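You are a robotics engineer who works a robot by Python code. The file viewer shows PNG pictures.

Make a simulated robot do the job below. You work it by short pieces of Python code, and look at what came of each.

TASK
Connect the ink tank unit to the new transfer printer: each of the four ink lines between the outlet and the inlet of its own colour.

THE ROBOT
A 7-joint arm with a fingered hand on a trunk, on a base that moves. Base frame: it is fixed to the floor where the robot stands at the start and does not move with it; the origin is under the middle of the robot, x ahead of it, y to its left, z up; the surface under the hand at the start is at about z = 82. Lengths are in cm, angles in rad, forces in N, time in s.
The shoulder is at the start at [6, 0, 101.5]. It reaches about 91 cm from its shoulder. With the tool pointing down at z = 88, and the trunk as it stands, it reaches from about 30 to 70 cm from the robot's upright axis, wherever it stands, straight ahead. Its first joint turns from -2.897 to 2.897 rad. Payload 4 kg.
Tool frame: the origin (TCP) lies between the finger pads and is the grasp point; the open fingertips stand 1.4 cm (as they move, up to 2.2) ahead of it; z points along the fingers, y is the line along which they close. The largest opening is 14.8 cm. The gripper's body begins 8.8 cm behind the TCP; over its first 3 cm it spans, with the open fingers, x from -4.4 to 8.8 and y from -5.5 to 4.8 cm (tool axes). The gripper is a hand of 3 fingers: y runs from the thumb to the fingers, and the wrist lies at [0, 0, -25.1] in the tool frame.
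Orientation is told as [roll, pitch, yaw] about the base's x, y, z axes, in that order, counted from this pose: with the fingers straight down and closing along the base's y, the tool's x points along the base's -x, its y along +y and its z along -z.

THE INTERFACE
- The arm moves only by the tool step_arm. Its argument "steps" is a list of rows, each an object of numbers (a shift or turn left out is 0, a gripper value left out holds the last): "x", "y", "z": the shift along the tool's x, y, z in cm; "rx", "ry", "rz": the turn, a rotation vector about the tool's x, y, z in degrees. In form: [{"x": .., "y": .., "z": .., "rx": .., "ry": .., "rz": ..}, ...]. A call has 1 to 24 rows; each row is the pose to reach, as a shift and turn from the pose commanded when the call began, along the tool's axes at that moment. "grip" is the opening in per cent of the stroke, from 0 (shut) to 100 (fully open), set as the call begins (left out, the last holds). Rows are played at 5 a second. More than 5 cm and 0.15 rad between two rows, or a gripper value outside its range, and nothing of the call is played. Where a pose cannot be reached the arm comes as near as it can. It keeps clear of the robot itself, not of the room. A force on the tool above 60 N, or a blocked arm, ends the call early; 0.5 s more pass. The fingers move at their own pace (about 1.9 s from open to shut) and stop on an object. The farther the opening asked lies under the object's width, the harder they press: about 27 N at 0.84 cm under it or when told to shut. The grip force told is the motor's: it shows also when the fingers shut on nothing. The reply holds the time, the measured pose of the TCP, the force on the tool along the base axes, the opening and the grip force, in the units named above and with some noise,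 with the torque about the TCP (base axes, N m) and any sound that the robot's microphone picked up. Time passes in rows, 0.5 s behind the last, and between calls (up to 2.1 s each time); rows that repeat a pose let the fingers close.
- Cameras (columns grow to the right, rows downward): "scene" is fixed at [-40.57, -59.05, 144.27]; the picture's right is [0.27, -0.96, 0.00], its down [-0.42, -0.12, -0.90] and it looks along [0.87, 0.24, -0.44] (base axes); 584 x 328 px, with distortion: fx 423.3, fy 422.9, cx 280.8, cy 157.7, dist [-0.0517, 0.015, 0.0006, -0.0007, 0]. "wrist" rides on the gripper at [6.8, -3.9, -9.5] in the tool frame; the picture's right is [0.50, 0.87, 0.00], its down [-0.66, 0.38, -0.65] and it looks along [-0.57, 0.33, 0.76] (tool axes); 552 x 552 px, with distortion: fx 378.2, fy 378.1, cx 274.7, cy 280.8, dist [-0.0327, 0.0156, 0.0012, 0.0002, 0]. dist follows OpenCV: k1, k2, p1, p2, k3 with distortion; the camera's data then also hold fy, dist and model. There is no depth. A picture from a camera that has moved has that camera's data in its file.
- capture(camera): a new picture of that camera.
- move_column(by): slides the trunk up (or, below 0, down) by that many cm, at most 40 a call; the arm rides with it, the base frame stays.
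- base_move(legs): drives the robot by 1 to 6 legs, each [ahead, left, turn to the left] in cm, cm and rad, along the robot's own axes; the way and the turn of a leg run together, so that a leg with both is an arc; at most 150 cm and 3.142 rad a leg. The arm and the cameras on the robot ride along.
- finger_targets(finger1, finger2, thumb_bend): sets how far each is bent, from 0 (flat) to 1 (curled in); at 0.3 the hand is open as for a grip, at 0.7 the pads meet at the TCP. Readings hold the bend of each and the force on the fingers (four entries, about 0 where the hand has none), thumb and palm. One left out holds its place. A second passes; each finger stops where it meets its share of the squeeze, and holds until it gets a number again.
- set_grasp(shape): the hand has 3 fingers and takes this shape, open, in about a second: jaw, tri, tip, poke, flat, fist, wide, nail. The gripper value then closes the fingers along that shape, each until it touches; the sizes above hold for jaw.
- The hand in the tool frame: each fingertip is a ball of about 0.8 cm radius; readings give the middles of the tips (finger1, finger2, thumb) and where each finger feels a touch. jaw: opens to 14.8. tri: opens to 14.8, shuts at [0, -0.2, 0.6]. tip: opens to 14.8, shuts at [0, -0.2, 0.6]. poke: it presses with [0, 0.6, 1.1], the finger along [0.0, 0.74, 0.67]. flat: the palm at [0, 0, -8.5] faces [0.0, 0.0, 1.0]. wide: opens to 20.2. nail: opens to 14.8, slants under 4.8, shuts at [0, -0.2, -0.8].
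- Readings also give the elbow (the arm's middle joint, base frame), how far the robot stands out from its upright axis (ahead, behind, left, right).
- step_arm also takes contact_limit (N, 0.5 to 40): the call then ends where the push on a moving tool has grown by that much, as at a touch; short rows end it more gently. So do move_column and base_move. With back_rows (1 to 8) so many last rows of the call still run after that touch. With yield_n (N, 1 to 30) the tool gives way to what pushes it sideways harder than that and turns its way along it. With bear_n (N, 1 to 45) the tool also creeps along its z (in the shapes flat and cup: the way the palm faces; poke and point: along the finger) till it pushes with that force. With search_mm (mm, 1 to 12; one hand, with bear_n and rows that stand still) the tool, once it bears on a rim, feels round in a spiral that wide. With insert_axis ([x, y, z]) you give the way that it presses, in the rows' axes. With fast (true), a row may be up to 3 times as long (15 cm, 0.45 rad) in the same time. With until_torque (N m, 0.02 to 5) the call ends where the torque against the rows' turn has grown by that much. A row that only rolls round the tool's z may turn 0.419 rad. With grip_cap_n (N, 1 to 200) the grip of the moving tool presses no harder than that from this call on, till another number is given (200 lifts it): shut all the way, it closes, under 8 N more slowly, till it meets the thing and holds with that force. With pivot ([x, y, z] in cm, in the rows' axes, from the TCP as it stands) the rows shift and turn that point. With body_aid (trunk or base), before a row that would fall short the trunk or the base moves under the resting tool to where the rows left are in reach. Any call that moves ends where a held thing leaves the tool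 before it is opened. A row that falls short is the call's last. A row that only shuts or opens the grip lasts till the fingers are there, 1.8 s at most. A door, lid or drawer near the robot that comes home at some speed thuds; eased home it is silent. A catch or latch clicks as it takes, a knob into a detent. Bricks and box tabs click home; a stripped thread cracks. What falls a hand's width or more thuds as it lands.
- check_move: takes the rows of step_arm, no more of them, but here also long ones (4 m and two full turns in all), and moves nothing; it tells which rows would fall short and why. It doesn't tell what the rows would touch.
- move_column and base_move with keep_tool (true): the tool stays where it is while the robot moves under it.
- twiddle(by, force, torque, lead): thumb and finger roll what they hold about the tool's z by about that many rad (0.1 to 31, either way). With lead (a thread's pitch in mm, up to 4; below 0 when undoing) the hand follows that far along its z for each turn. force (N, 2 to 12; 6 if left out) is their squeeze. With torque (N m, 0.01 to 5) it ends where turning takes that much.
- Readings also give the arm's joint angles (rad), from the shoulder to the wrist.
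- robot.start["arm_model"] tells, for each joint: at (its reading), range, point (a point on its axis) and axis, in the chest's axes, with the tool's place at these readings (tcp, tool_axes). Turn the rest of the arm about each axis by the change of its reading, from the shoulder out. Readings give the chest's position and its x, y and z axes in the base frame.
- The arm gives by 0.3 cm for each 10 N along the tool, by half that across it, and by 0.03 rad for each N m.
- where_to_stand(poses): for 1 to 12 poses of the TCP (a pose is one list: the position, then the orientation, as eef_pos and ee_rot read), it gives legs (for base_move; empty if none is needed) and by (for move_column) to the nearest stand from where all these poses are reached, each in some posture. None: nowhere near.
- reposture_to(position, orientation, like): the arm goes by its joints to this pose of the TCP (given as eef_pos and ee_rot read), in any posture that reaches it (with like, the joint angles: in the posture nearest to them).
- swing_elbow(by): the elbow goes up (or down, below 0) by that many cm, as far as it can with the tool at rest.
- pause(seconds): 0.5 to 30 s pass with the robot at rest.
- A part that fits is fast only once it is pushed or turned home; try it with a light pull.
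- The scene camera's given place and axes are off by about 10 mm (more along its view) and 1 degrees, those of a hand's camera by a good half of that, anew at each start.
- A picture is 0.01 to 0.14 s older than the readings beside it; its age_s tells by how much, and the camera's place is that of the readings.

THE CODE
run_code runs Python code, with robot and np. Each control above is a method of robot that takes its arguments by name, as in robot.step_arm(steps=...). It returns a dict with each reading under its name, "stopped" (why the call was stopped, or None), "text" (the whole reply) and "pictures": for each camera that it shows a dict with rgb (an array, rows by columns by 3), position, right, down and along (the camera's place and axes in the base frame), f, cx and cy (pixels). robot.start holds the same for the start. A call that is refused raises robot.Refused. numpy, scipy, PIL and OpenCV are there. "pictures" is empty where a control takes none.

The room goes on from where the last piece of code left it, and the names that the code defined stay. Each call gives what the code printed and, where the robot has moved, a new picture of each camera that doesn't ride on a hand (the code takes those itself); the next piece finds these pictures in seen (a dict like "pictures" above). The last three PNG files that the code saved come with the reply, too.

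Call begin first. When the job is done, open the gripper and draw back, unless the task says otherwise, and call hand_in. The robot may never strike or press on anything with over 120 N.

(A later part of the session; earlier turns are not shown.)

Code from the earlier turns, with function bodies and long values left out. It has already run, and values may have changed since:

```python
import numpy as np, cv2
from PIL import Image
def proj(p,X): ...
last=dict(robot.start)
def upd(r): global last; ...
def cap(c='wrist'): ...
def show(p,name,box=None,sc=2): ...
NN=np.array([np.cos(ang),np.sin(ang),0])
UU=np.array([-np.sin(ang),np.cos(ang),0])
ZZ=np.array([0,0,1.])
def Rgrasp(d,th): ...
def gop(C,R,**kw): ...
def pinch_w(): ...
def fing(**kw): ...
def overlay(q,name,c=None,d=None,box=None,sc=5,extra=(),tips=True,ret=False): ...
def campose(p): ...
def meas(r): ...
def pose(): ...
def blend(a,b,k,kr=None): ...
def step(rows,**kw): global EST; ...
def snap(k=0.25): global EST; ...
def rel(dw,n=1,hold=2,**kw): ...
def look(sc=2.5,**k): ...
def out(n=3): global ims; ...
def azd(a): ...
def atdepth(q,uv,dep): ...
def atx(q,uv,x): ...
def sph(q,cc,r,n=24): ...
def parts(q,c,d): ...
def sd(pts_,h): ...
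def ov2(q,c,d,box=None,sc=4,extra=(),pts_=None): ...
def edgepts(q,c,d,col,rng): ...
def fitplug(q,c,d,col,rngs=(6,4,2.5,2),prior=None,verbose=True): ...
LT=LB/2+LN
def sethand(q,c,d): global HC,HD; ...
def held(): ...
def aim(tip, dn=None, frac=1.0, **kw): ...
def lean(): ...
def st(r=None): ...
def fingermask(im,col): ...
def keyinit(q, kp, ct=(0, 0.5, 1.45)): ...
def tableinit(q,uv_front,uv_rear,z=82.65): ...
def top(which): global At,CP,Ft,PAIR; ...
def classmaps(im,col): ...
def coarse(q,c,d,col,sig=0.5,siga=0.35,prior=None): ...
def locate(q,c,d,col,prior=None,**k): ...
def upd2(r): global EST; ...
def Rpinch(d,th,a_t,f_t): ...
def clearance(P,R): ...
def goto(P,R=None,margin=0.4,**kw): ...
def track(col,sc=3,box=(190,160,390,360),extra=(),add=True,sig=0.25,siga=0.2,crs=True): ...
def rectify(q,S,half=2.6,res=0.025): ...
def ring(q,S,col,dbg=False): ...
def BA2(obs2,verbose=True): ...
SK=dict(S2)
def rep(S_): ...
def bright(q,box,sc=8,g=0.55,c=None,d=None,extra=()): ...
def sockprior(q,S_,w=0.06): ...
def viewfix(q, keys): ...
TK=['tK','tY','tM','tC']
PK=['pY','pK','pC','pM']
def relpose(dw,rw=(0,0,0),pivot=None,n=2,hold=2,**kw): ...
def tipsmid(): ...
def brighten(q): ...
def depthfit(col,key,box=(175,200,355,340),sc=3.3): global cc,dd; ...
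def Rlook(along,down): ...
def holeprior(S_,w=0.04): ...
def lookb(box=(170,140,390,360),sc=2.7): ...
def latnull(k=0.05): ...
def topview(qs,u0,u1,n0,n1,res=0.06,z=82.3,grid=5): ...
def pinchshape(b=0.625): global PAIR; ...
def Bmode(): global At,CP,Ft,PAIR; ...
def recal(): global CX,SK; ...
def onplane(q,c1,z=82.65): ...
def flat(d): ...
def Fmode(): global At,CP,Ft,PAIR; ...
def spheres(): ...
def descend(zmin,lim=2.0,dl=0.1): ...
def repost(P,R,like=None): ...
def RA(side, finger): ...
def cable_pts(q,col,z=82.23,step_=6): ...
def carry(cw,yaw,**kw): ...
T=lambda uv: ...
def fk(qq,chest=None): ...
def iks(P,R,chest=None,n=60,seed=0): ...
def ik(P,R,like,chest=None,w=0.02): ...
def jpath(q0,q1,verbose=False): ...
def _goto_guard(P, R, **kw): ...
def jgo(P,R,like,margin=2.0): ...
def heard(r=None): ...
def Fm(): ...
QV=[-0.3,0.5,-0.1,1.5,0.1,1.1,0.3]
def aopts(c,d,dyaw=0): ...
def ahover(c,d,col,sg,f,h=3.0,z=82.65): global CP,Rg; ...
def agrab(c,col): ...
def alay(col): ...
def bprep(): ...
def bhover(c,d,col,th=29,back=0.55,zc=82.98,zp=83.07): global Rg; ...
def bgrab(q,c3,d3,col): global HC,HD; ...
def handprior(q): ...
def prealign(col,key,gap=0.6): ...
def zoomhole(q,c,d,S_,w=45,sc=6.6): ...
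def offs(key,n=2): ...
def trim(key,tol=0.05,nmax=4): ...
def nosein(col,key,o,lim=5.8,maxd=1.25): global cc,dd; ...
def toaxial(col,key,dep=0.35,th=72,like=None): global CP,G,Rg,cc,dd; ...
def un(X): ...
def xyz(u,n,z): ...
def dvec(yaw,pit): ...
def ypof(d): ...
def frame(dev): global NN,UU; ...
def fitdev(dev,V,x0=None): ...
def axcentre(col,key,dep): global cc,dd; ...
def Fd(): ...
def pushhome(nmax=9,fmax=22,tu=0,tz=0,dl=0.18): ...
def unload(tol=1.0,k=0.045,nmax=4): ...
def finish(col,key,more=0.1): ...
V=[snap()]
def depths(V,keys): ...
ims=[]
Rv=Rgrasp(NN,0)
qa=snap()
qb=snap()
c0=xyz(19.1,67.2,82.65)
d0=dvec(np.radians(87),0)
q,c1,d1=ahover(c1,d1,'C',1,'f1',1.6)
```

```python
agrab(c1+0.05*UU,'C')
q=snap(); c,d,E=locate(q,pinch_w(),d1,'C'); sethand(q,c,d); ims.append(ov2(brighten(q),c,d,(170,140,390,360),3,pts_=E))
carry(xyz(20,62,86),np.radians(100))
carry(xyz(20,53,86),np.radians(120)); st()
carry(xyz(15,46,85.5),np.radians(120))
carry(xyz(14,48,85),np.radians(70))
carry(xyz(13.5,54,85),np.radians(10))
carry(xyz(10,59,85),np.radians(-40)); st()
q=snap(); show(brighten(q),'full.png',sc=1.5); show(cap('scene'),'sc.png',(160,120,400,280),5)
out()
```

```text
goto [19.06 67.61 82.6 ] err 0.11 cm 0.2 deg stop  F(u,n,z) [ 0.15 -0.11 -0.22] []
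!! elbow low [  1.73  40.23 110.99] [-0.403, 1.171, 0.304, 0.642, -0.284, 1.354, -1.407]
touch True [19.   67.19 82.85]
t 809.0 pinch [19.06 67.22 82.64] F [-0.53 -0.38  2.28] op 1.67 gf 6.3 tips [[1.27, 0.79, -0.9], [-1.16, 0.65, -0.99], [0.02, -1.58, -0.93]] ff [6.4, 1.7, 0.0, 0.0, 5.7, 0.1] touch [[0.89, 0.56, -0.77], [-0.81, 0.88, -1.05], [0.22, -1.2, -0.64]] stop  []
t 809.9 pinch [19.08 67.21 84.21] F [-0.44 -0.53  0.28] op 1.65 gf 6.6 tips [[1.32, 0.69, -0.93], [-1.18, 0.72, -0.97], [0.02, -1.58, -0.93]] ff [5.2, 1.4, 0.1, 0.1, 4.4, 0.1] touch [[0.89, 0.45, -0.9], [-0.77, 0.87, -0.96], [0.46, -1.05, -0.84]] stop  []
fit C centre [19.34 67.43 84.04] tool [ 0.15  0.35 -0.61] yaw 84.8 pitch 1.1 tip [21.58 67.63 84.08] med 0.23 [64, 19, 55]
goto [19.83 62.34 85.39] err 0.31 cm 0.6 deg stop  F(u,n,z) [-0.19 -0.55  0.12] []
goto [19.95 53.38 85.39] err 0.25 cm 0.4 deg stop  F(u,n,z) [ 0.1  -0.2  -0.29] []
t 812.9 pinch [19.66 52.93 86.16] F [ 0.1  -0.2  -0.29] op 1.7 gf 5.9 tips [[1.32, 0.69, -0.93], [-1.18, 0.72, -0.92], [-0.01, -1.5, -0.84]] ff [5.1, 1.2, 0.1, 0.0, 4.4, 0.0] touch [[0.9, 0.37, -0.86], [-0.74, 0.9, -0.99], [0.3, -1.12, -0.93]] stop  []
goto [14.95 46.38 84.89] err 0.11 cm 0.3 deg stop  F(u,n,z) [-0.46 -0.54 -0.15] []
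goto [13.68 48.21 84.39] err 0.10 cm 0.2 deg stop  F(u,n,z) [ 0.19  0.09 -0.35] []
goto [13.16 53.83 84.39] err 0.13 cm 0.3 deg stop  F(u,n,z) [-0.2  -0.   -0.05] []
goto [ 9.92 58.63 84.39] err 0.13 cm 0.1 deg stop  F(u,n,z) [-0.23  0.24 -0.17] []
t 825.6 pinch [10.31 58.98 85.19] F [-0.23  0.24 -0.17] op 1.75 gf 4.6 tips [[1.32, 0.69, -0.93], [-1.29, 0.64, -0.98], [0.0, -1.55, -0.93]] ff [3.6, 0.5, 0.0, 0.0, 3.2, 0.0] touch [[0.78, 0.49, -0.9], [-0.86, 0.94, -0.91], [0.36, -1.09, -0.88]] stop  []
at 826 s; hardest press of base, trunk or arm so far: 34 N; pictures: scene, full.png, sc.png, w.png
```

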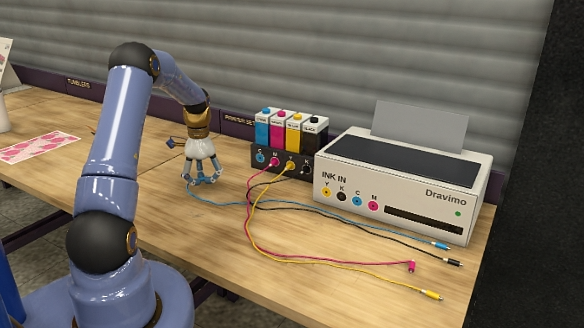

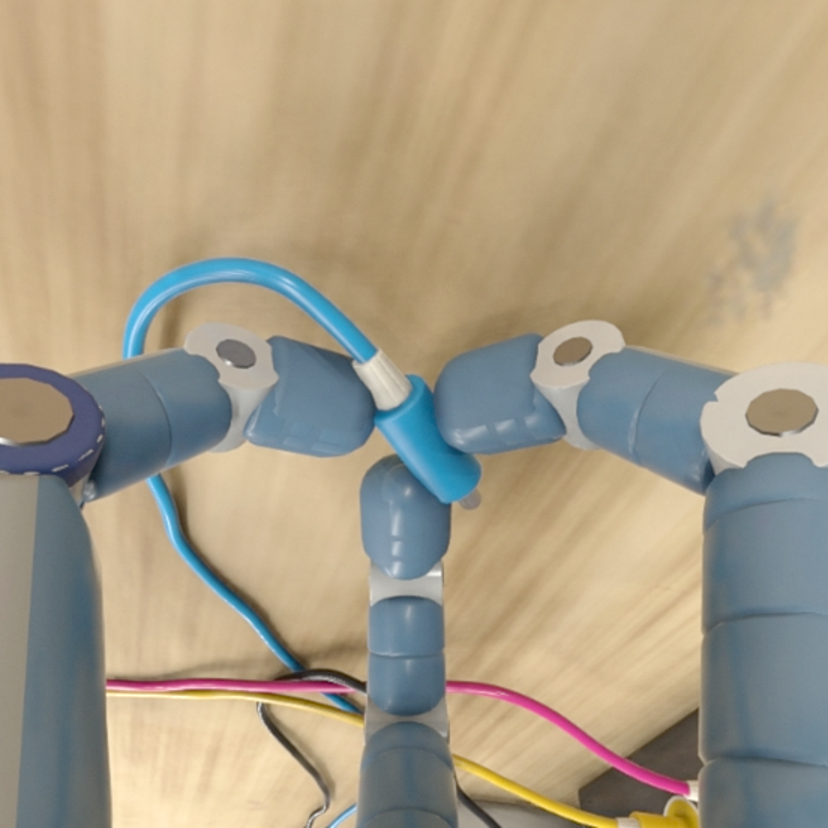

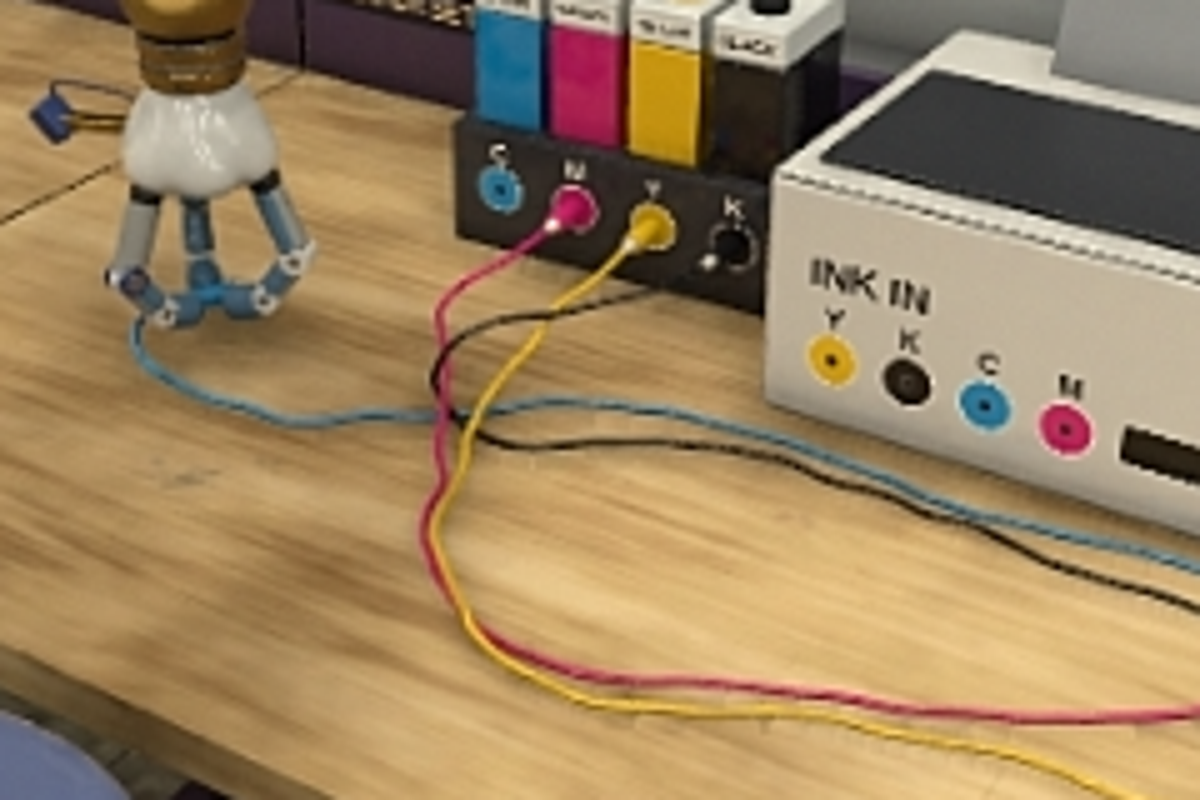

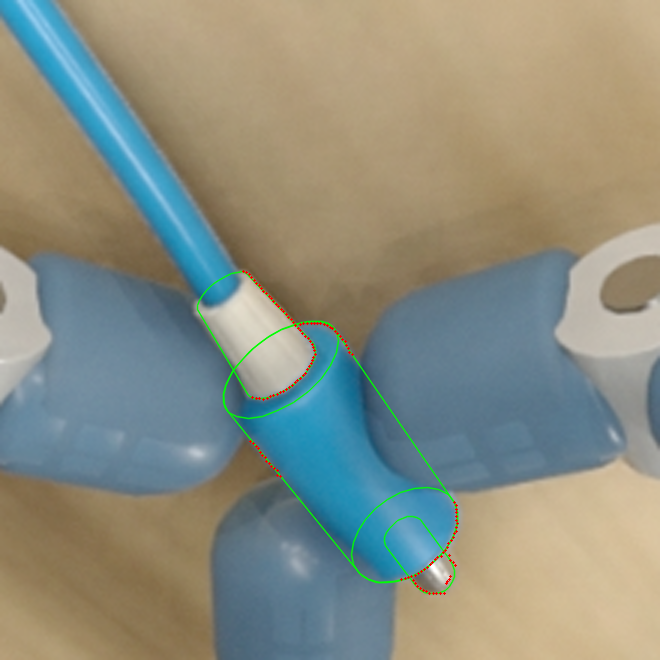

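```python
def cline(q,col,u0,u1,n0,n1,step_=1.0,ax=0):
    p=cable_pts(q,col); p=p[(p[:,0]>u0)&(p[:,0]<u1)&(p[:,1]>n0)&(p[:,1]<n1)]; o=[]
    for a in np.arange(*((u0,u1) if ax==0 else (n0,n1)),step_):
        m=(p[:,ax]>=a)&(p[:,ax]<a+step_)
        if m.sum()>2: o.append(np.median(p[m,:2],0))
    return np.array(o)
print(cline(q,'C',-6,14,45,57))
carry(xyz(7,59.5,85.3),np.radians(-80))
q=snap(); print(cline(q,'C',-6,14,45,57)); ims.append(brighten(q)['rgb'])
carry(xyz(4,57.5,85),np.radians(-112)); st()
q=snap(); print(cline(q,'C',-6,14,45,57)); ims.append(brighten(q)['rgb'])
show(cap('scene'),'sc.png',(160,120,400,280),5)
out()
```

```text
[[-3.07 56.94]
 [-2.41 56.34]
 [-1.4  55.38]
 [-0.58 54.75]
 [ 0.36 54.16]
 [ 1.54 53.76]
 [ 2.63 53.44]
 [ 3.24 53.18]
 [ 8.5  52.34]
 [ 9.39 52.6 ]
 [10.65 55.64]
 [11.06 55.34]]
goto [ 7.17 59.16 84.69] err 0.13 cm 0.4 deg stop  F(u,n,z) [-0.23 -0.28 -0.35] []
[[-2.89 56.91]
 [ 0.67 54.62]
 [ 1.54 54.34]
 [ 2.54 54.13]
 [ 3.52 53.9 ]
 [ 4.49 53.7 ]
 [ 5.29 53.59]
 [ 9.63 54.18]
 [10.43 56.25]]
goto [ 4.33 57.3  84.39] err 0.24 cm 0.1 deg stop  F(u,n,z) [ 0.13 -0.36  0.35] []
t 830.8 pinch [ 4.11 57.81 85.2 ] F [ 0.13 -0.36  0.35] op 1.75 gf 4.5 tips [[1.32, 0.71, -0.91], [-1.27, 0.72, -0.86], [0.0, -1.55, -0.93]] ff [3.9, 0.9, 0.1, 0.0, 3.2, 0.0] touch [[0.87, 0.38, -0.9], [-0.92, 0.95, -0.93], [0.28, -1.1, -0.9]] stop  []
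[[-3.22 56.79]
 [-2.66 56.27]
 [-1.34 55.22]
 [-0.83 54.86]
 [ 0.66 54.12]
 [ 1.68 54.56]
 [ 2.52 55.  ]
 [ 3.42 53.35]
 [ 5.57 56.92]
 [ 8.9  56.89]
 [ 9.41 55.52]]
at 831 s; hardest press of base, trunk or arm so far: 34 N; pictures: scene, sc.png, w.png
```

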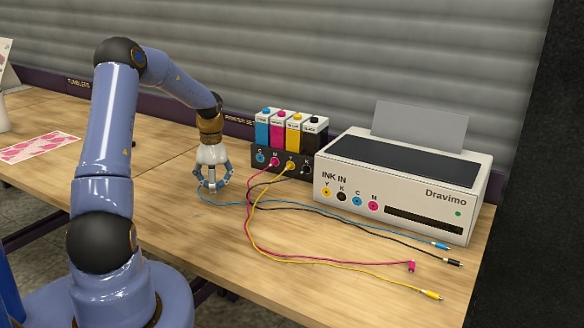

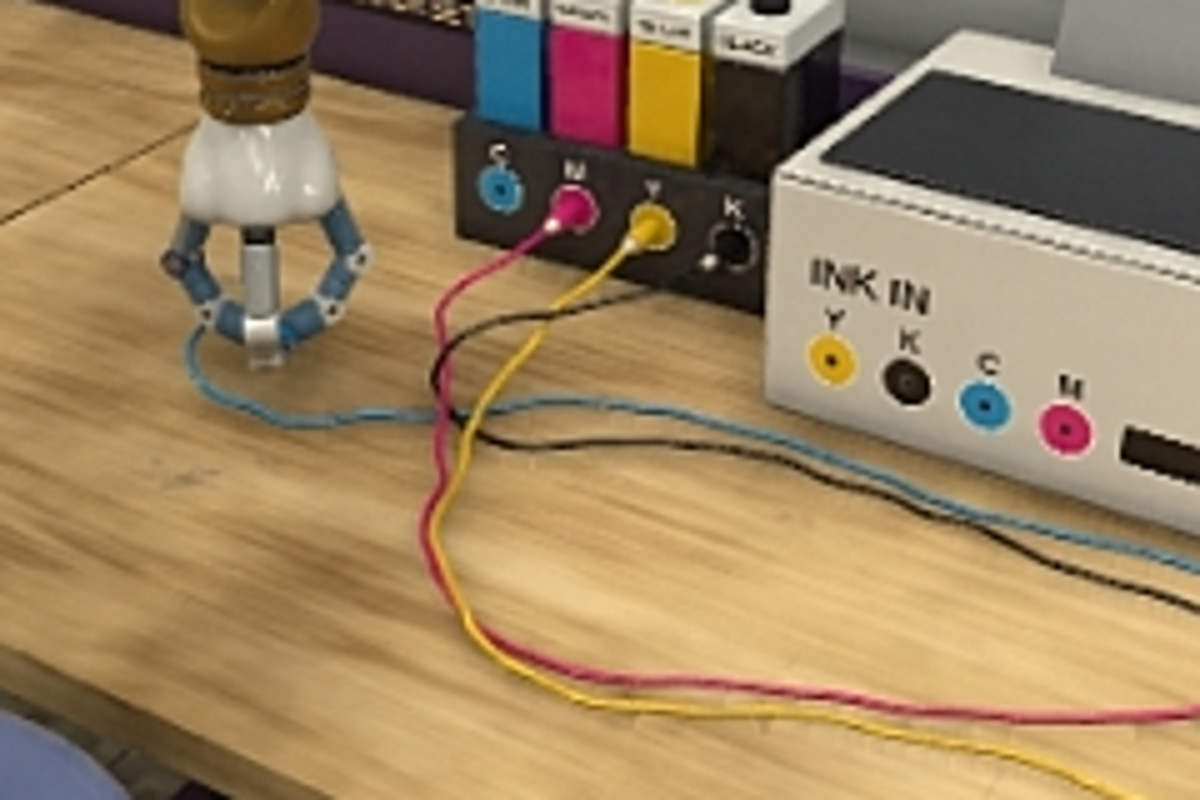

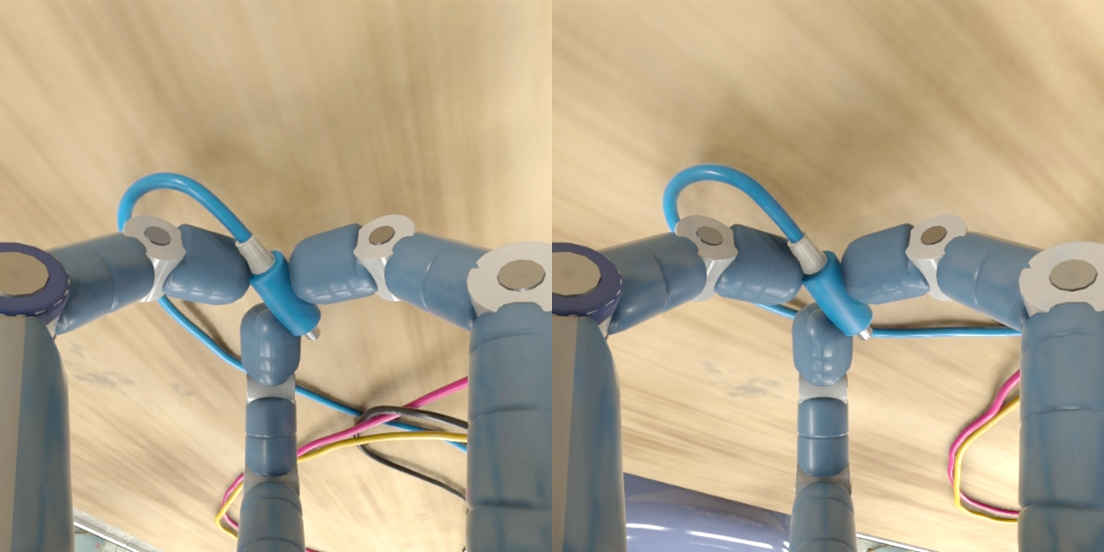

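```python
carry(xyz(1.5,56.5,84.6),np.radians(-106))
q=snap(); c,d,E=locate(q,*held(),'C'); sethand(q,c,d)
p=cable_pts(q,'C'); ims.append(topview([q],-8,10,48,64,res=0.025,z=82.23,grid=1))
carry(xyz(-0.7,54.9,84.4),np.radians(-104)); st()
q=snap(); ims.append(topview([q],-8,10,48,64,res=0.025,z=82.23,grid=1))
show(cap('scene'),'sc.png',(160,120,400,280),5)
out()
```

```text
goto [ 1.8  56.27 83.99] err 0.15 cm 0.2 deg stop  F(u,n,z) [-0.37  0.03 -0.44] []
fit C centre [ 1.38 56.3  84.44] tool [-0.01  0.42 -0.51] yaw -106.4 pitch 2.0 tip [-0.77 55.66 84.52] med 0.30 [72, 14, 45]
goto [-0.3  54.79 83.89] err 0.26 cm 0.2 deg stop  F(u,n,z) [-0.72 -0.17 -0.4 ] []
t 832.4 pinch [-0.43 55.33 84.69] F [-0.72 -0.17 -0.4 ] op 1.69 gf 4.1 tips [[1.43, 0.66, -0.9], [-1.27, 0.72, -0.86], [0.0, -1.55, -0.93]] ff [3.9, 1.0, 0.1, 0.1, 3.3, 0.0] touch [[0.8, 0.37, -0.82], [-0.87, 0.96, -0.88], [0.34, -1.1, -0.88]] stop  []
at 832 s; hardest press of base, trunk or arm so far: 34 N; pictures: scene, sc.png, w.png
```

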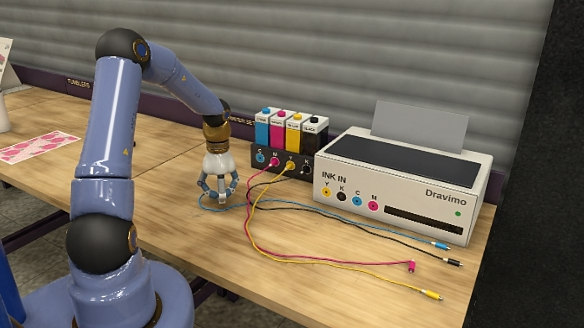

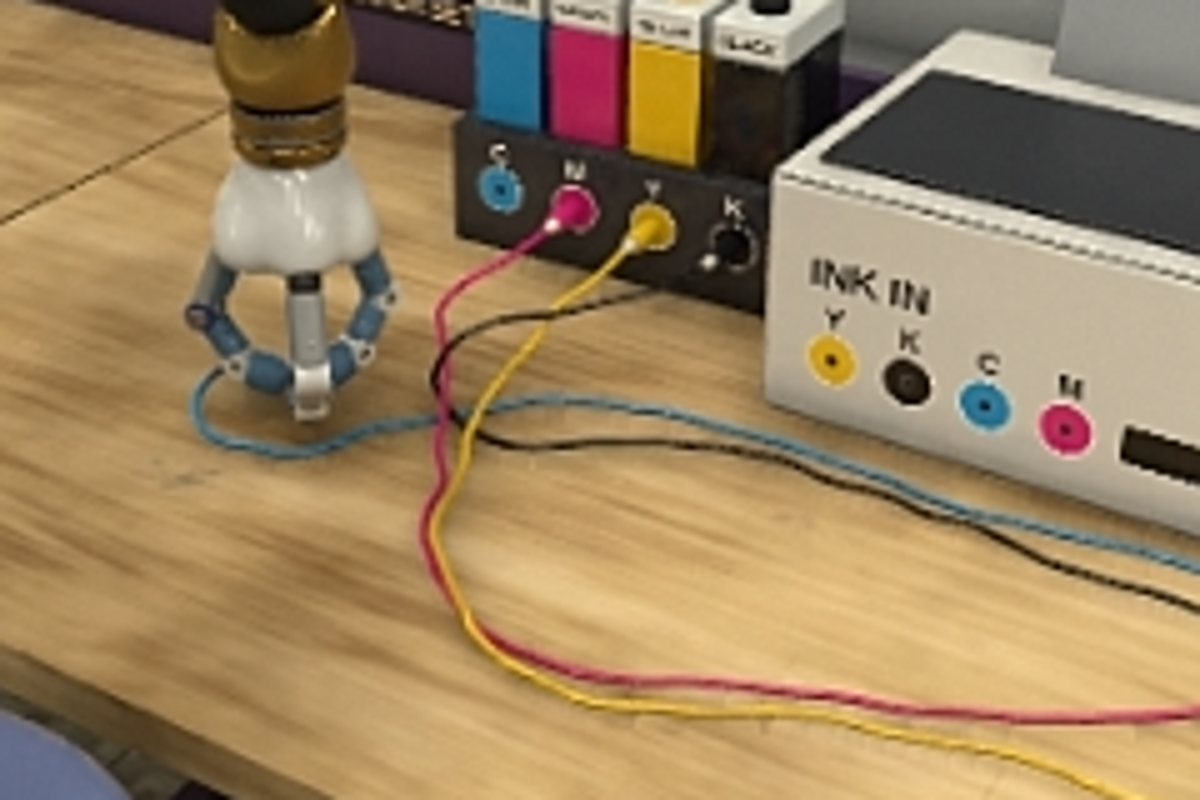

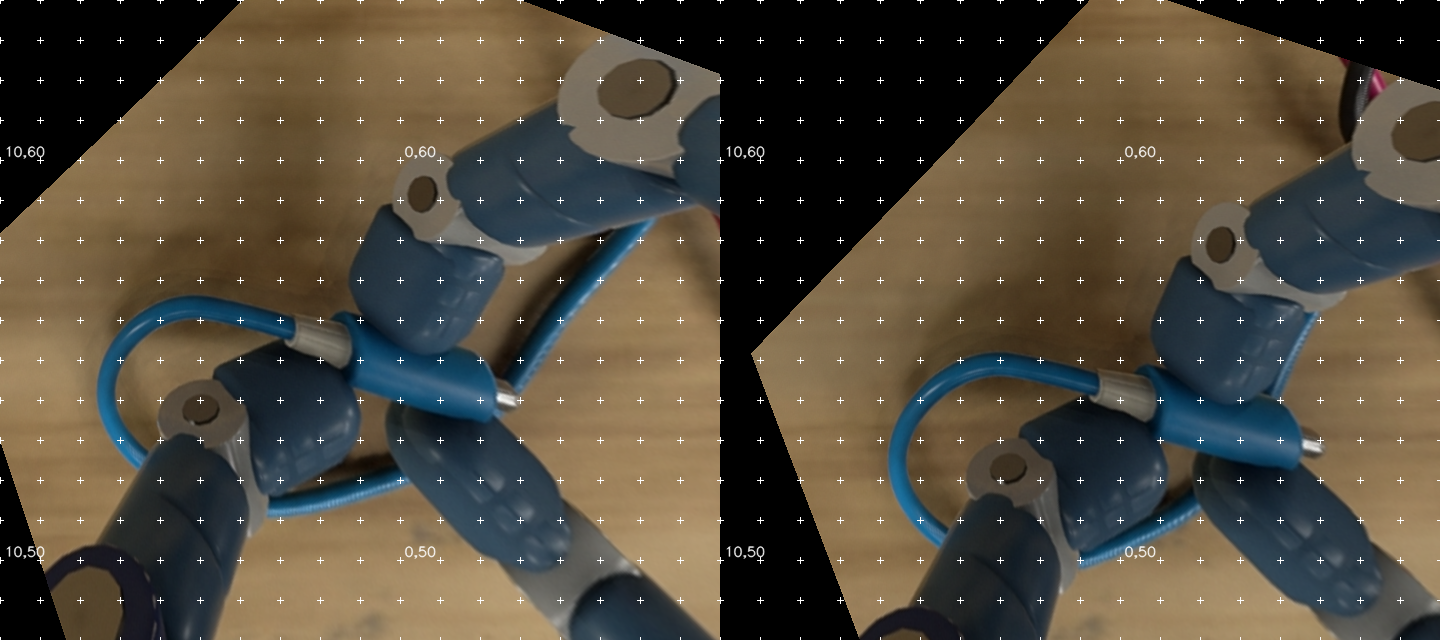

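```python
carry(xyz(-1.2,55.3,84.4),np.radians(-78))
q=snap(); ims.append(topview([q],-10,8,47,63,res=0.025,z=82.23,grid=1))
carry(xyz(-3.2,55.3,83.9),np.radians(-75)); st()
q=snap(); c,d,E=locate(q,*held(),'C'); sethand(q,c,d); ims.append(topview([q],-10,8,47,63,res=0.025,z=82.23,grid=1))
show(cap('scene'),'sc.png',(160,120,400,280),5)
out()
```

```text
goto [-0.89 55.03 83.89] err 0.14 cm 0.2 deg stop  F(u,n,z) [-0.02  0.33 -0.12] []
goto [-2.9  55.01 83.39] err 0.14 cm 0.3 deg stop  F(u,n,z) [ 0.1  -0.1  -0.67] []
t 834.9 pinch [-2.8  55.5  84.19] F [ 0.1  -0.1  -0.67] op 1.62 gf 5.8 tips [[1.43, 0.66, -0.9], [-1.27, 0.72, -0.86], [0.0, -1.55, -0.93]] ff [5.5, 1.7, 0.1, 0.0, 4.4, 0.0] touch [[0.9, 0.38, -0.9], [-0.76, 0.91, -0.88], [0.3, -1.11, -0.92]] stop  []
fit C centre [-3.03 55.33 84.06] tool [ 0.15  0.31 -0.64] yaw -75.8 pitch 1.0 tip [-5.21 55.88 84.1 ] med 0.20 [70, 22, 57]
at 835 s; hardest press of base, trunk or arm so far: 34 N; pictures: scene, sc.png, w.png
```

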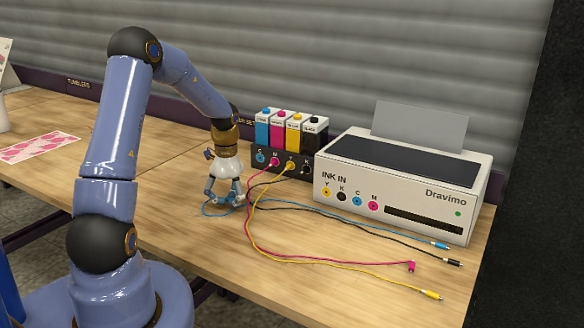

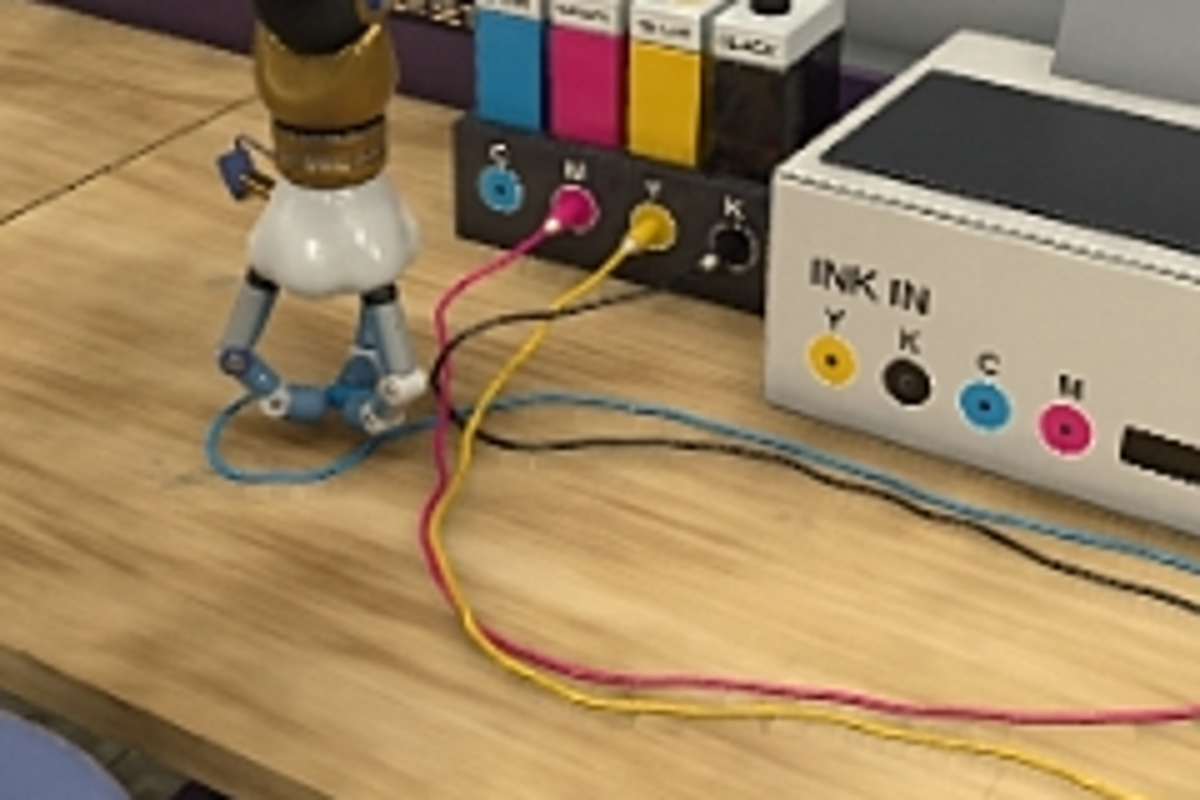

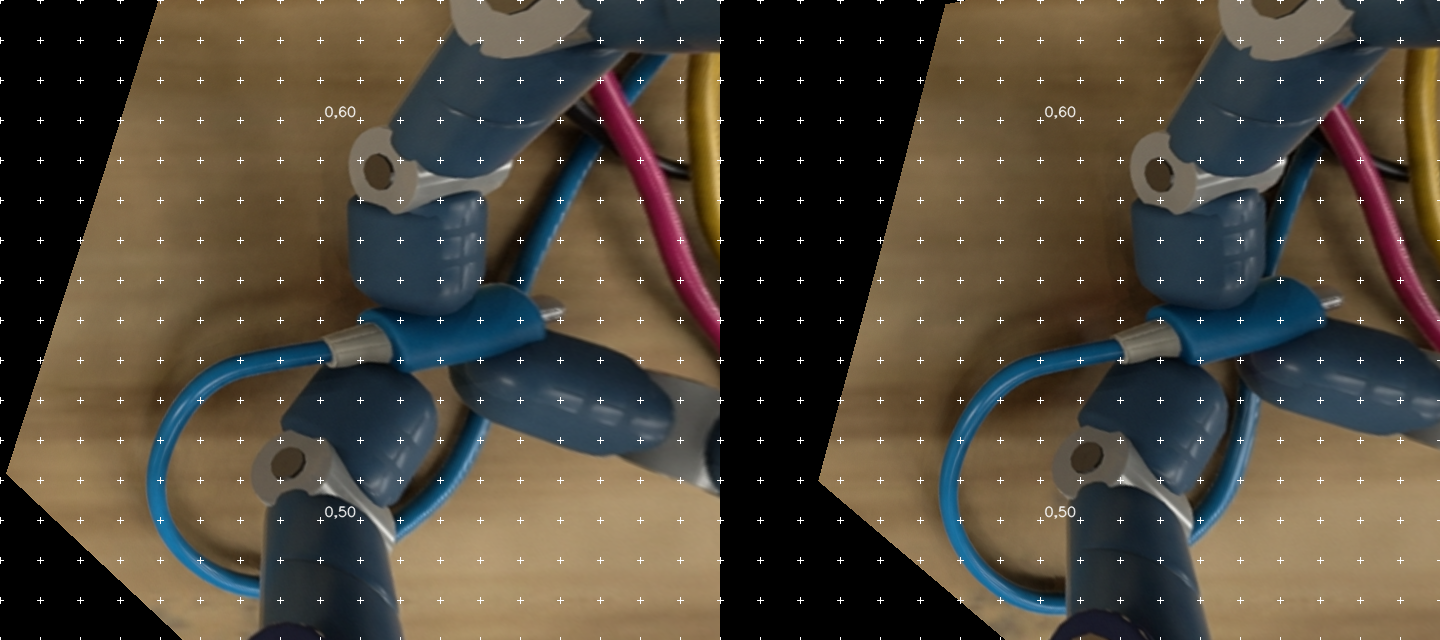

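```python
carry(xyz(-4.4,55.0,83.7),np.radians(-55)); st()
q=snap(); c,d,E=locate(q,*held(),'C'); sethand(q,c,d); ims.append(topview([q],-10,8,47,63,res=0.025,z=82.23,grid=1))
out(); show(cap('scene'),'sc.png',(160,120,400,280),5)
```

```text
goto [-4.41 54.66 83.06] err 0.02 cm 0.4 deg stop  F(u,n,z) [ 0.4  -0.13 -0.25] []
t 836.6 pinch [-4.12 55.06 83.85] F [ 0.4  -0.13 -0.25] op 1.53 gf 5.8 tips [[1.39, 0.74, -0.93], [-1.26, 0.62, -0.79], [0.03, -1.56, -0.87]] ff [5.9, 1.3, 0.0, 0.1, 5.4, 0.0] touch [[0.79, 0.35, -0.85], [-0.93, 0.87, -0.7], [0.23, -1.08, -0.89]] stop  []
fit C centre [-4.4  54.97 83.74] tool [ 0.14  0.3  -0.68] yaw -56.7 pitch 0.2 tip [-6.28 56.2  83.75] med 0.23 [66, 21, 57]
at 837 s; hardest press of base, trunk or arm so far: 34 N; pictures: scene, w.png, sc.png
```

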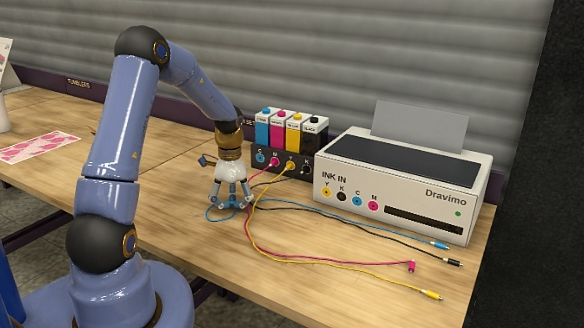

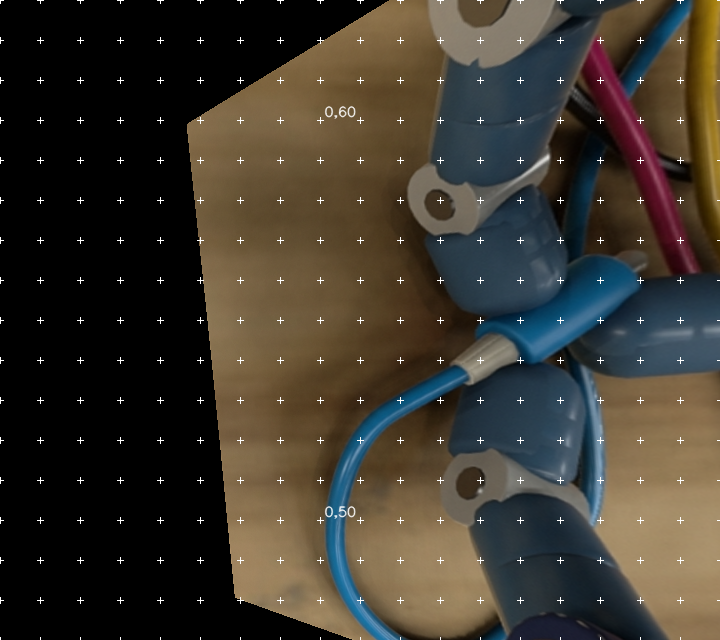

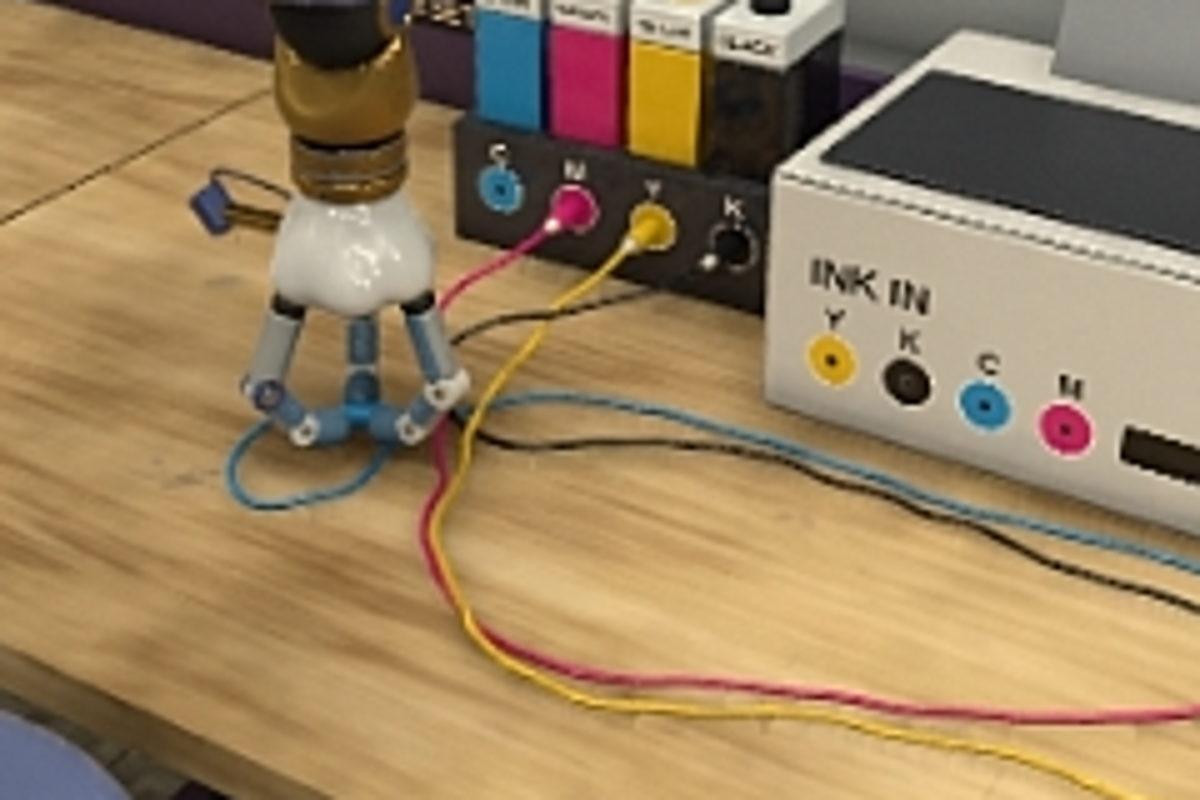

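```python
carry(xyz(-5.75,55.0,83.6),np.radians(-46)); st()
q=snap(); c,d,E=locate(q,*held(),'C'); sethand(q,c,d); ims.append(topview([q],-11,5,47,63,res=0.02,z=82.23,grid=1))
out()
```

```text
goto [-5.82 54.68 82.92] err 0.19 cm 0.1 deg stop  F(u,n,z) [-0.01 -0.28 -0.15] []
t 837.5 pinch [-5.48 55.05 83.72] F [-0.01 -0.28 -0.15] op 1.58 gf 6.1 tips [[1.42, 0.73, -0.84], [-1.23, 0.72, -0.96], [0.03, -1.56, -0.87]] ff [6.1, 1.8, 0.1, 0.0, 5.0, 0.1] touch [[0.83, 0.37, -0.89], [-0.88, 0.94, -0.84], [0.35, -1.06, -0.91]] stop  []
fit C centre [-5.74 55.06 83.62] tool [ 0.17  0.33 -0.71] yaw -44.3 pitch 1.9 tip [-7.31 56.67 83.69] med 0.23 [67, 19, 57]
at 838 s; hardest press of base, trunk or arm so far: 34 N; pictures: scene, w.png
```

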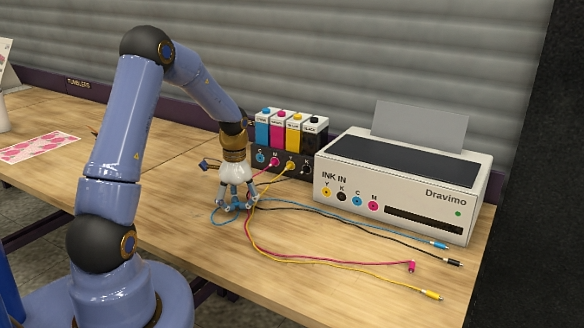

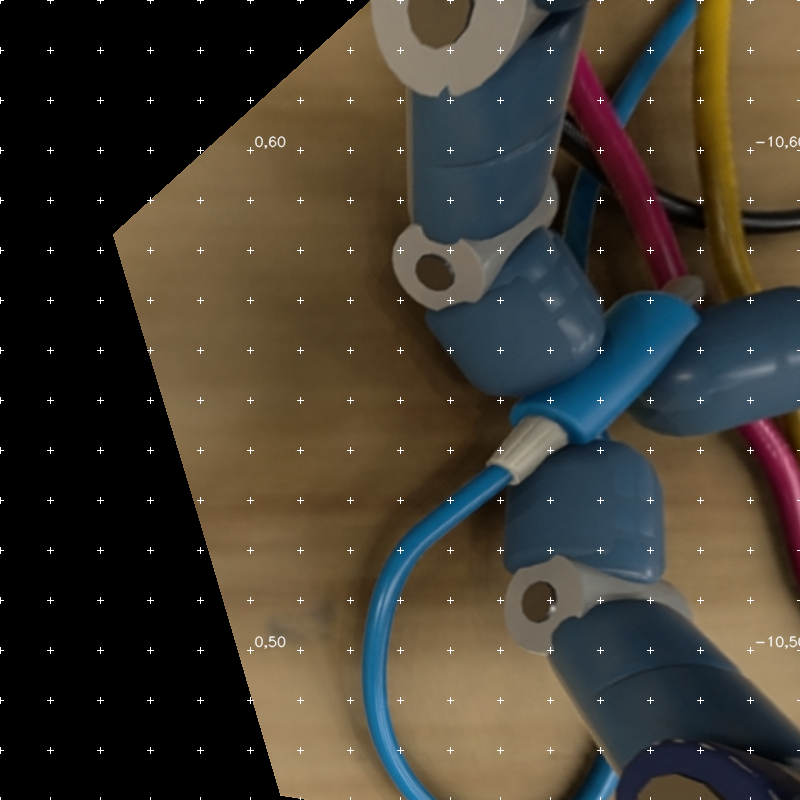

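```python
carry(xyz(-6,55,87),np.radians(-44))
carry(xyz(-13,55.5,87),np.radians(-35)); st()
q=snap(); c,d,E=locate(q,*held(),'C'); sethand(q,c,d)
s=cap('scene'); show(s,'sc.png',(160,120,400,280),5)
Image.fromarray(topview([q],-28,0,46,70,res=0.028,z=82.23,grid=2)).save('w.png')
```

```text
goto [-6.1  54.64 86.29] err 0.19 cm 0.3 deg stop  F(u,n,z) [ 0.16 -0.25  0.64] []
goto [-13.15  55.16  86.29] err 0.30 cm 0.1 deg stop  F(u,n,z) [-0.5  -0.03 -0.01] []
t 839.5 pinch [-12.75  55.55  87.19] F [-0.5  -0.03 -0.01] op 1.57 gf 5.7 tips [[1.42, 0.73, -0.84], [-1.31, 0.73, -0.89], [0.03, -1.56, -0.87]] ff [5.9, 1.3, 0.0, 0.0, 5.1, 0.1] touch [[0.89, 0.32, -0.87], [-0.9, 0.92, -0.91], [0.35, -1.03, -0.86]] stop  []
fit C centre [-13.21  55.71  86.83] tool [-0.03  0.46 -0.45] yaw -34.7 pitch 1.4 tip [-14.49  57.56  86.89] med 0.24 [59, 21, 55]
at 839 s; hardest press of base, trunk or arm so far: 34 N; pictures: scene, sc.png, w.png
```

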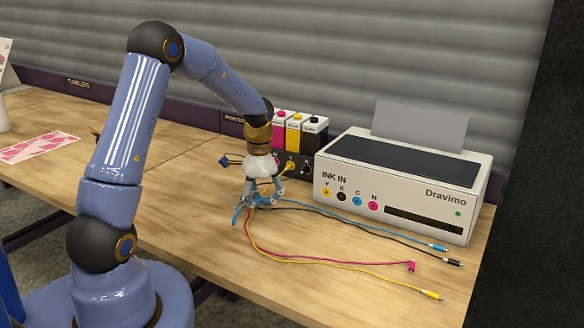

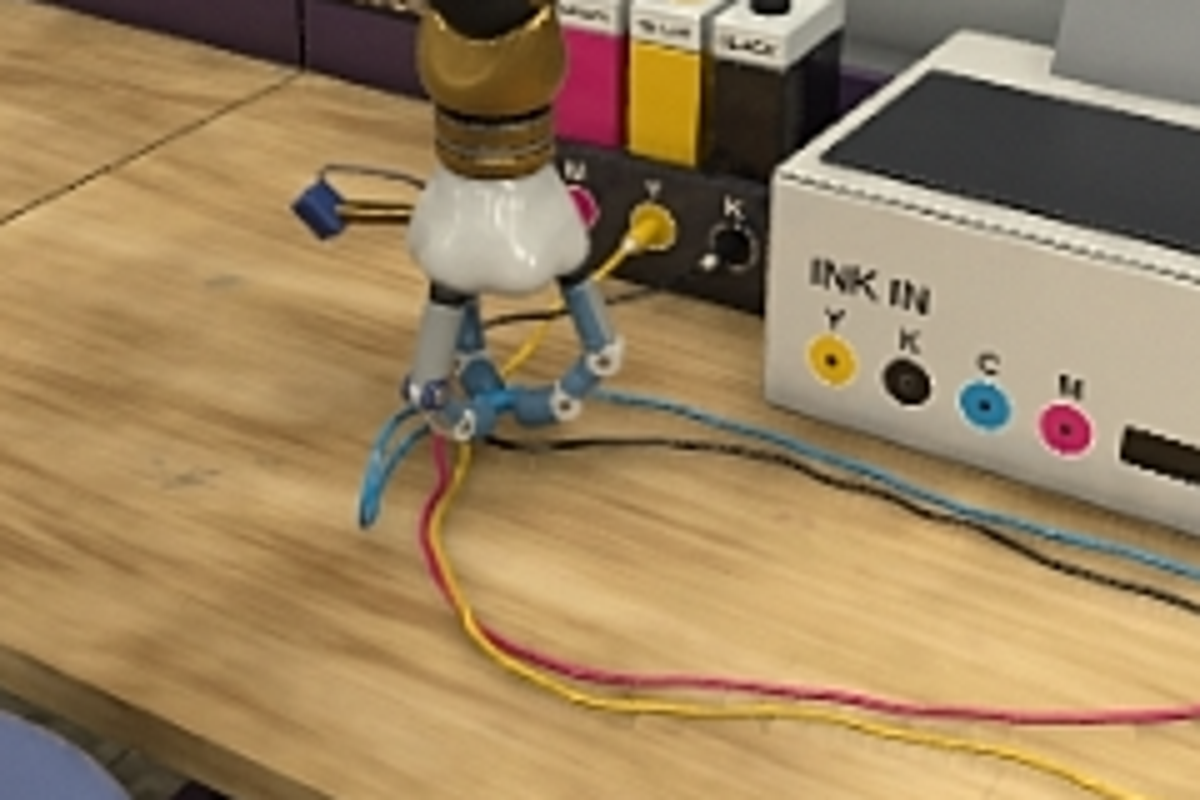

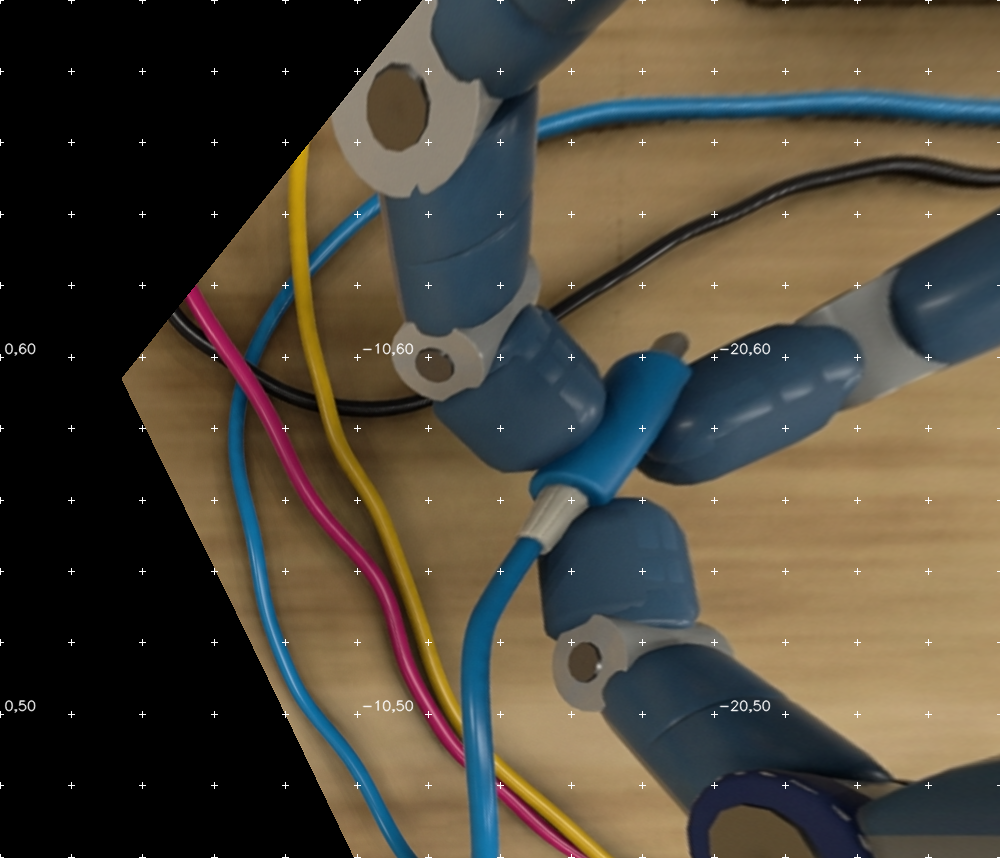

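```python
carry(xyz(-15.5,59.5,85.5),np.radians(-12))
q=snap(); c,d,E=locate(q,*held(),'C'); sethand(q,c,d); ims.append(topview([q],-24,-8,54,70,res=0.022,z=82.23,grid=1))
carry(xyz(-16.5,62.0,84.2),np.radians(-10))
q=snap(); c,d,E=locate(q,*held(),'C'); sethand(q,c,d); ims.append(topview([q],-24,-8,54,70,res=0.022,z=82.23,grid=1))
out(); show(cap('scene'),'sc.png',(160,120,400,280),5)
```

```text
goto [-15.62  59.06  85.05] err 0.19 cm 0.3 deg stop  F(u,n,z) [-0.35 -0.67  0.13] []
fit C centre [-15.49  59.42  85.57] tool [ 0.03  0.42 -0.52] yaw -12.8 pitch 1.0 tip [-15.98  61.62  85.61] med 0.24 [73, 21, 55]
goto [-16.68  61.62  83.68] err 0.13 cm 0.4 deg stop  F(u,n,z) [-0.14  0.53 -0.18] []
fit C centre [-16.46  61.97  84.22] tool [ 0.06  0.42 -0.57] yaw -10.0 pitch 0.7 tip [-16.85  64.19  84.25] med 0.25 [67, 19, 54]
at 842 s; hardest press of base, trunk or arm so far: 34 N; pictures: scene, w.png, sc.png
```

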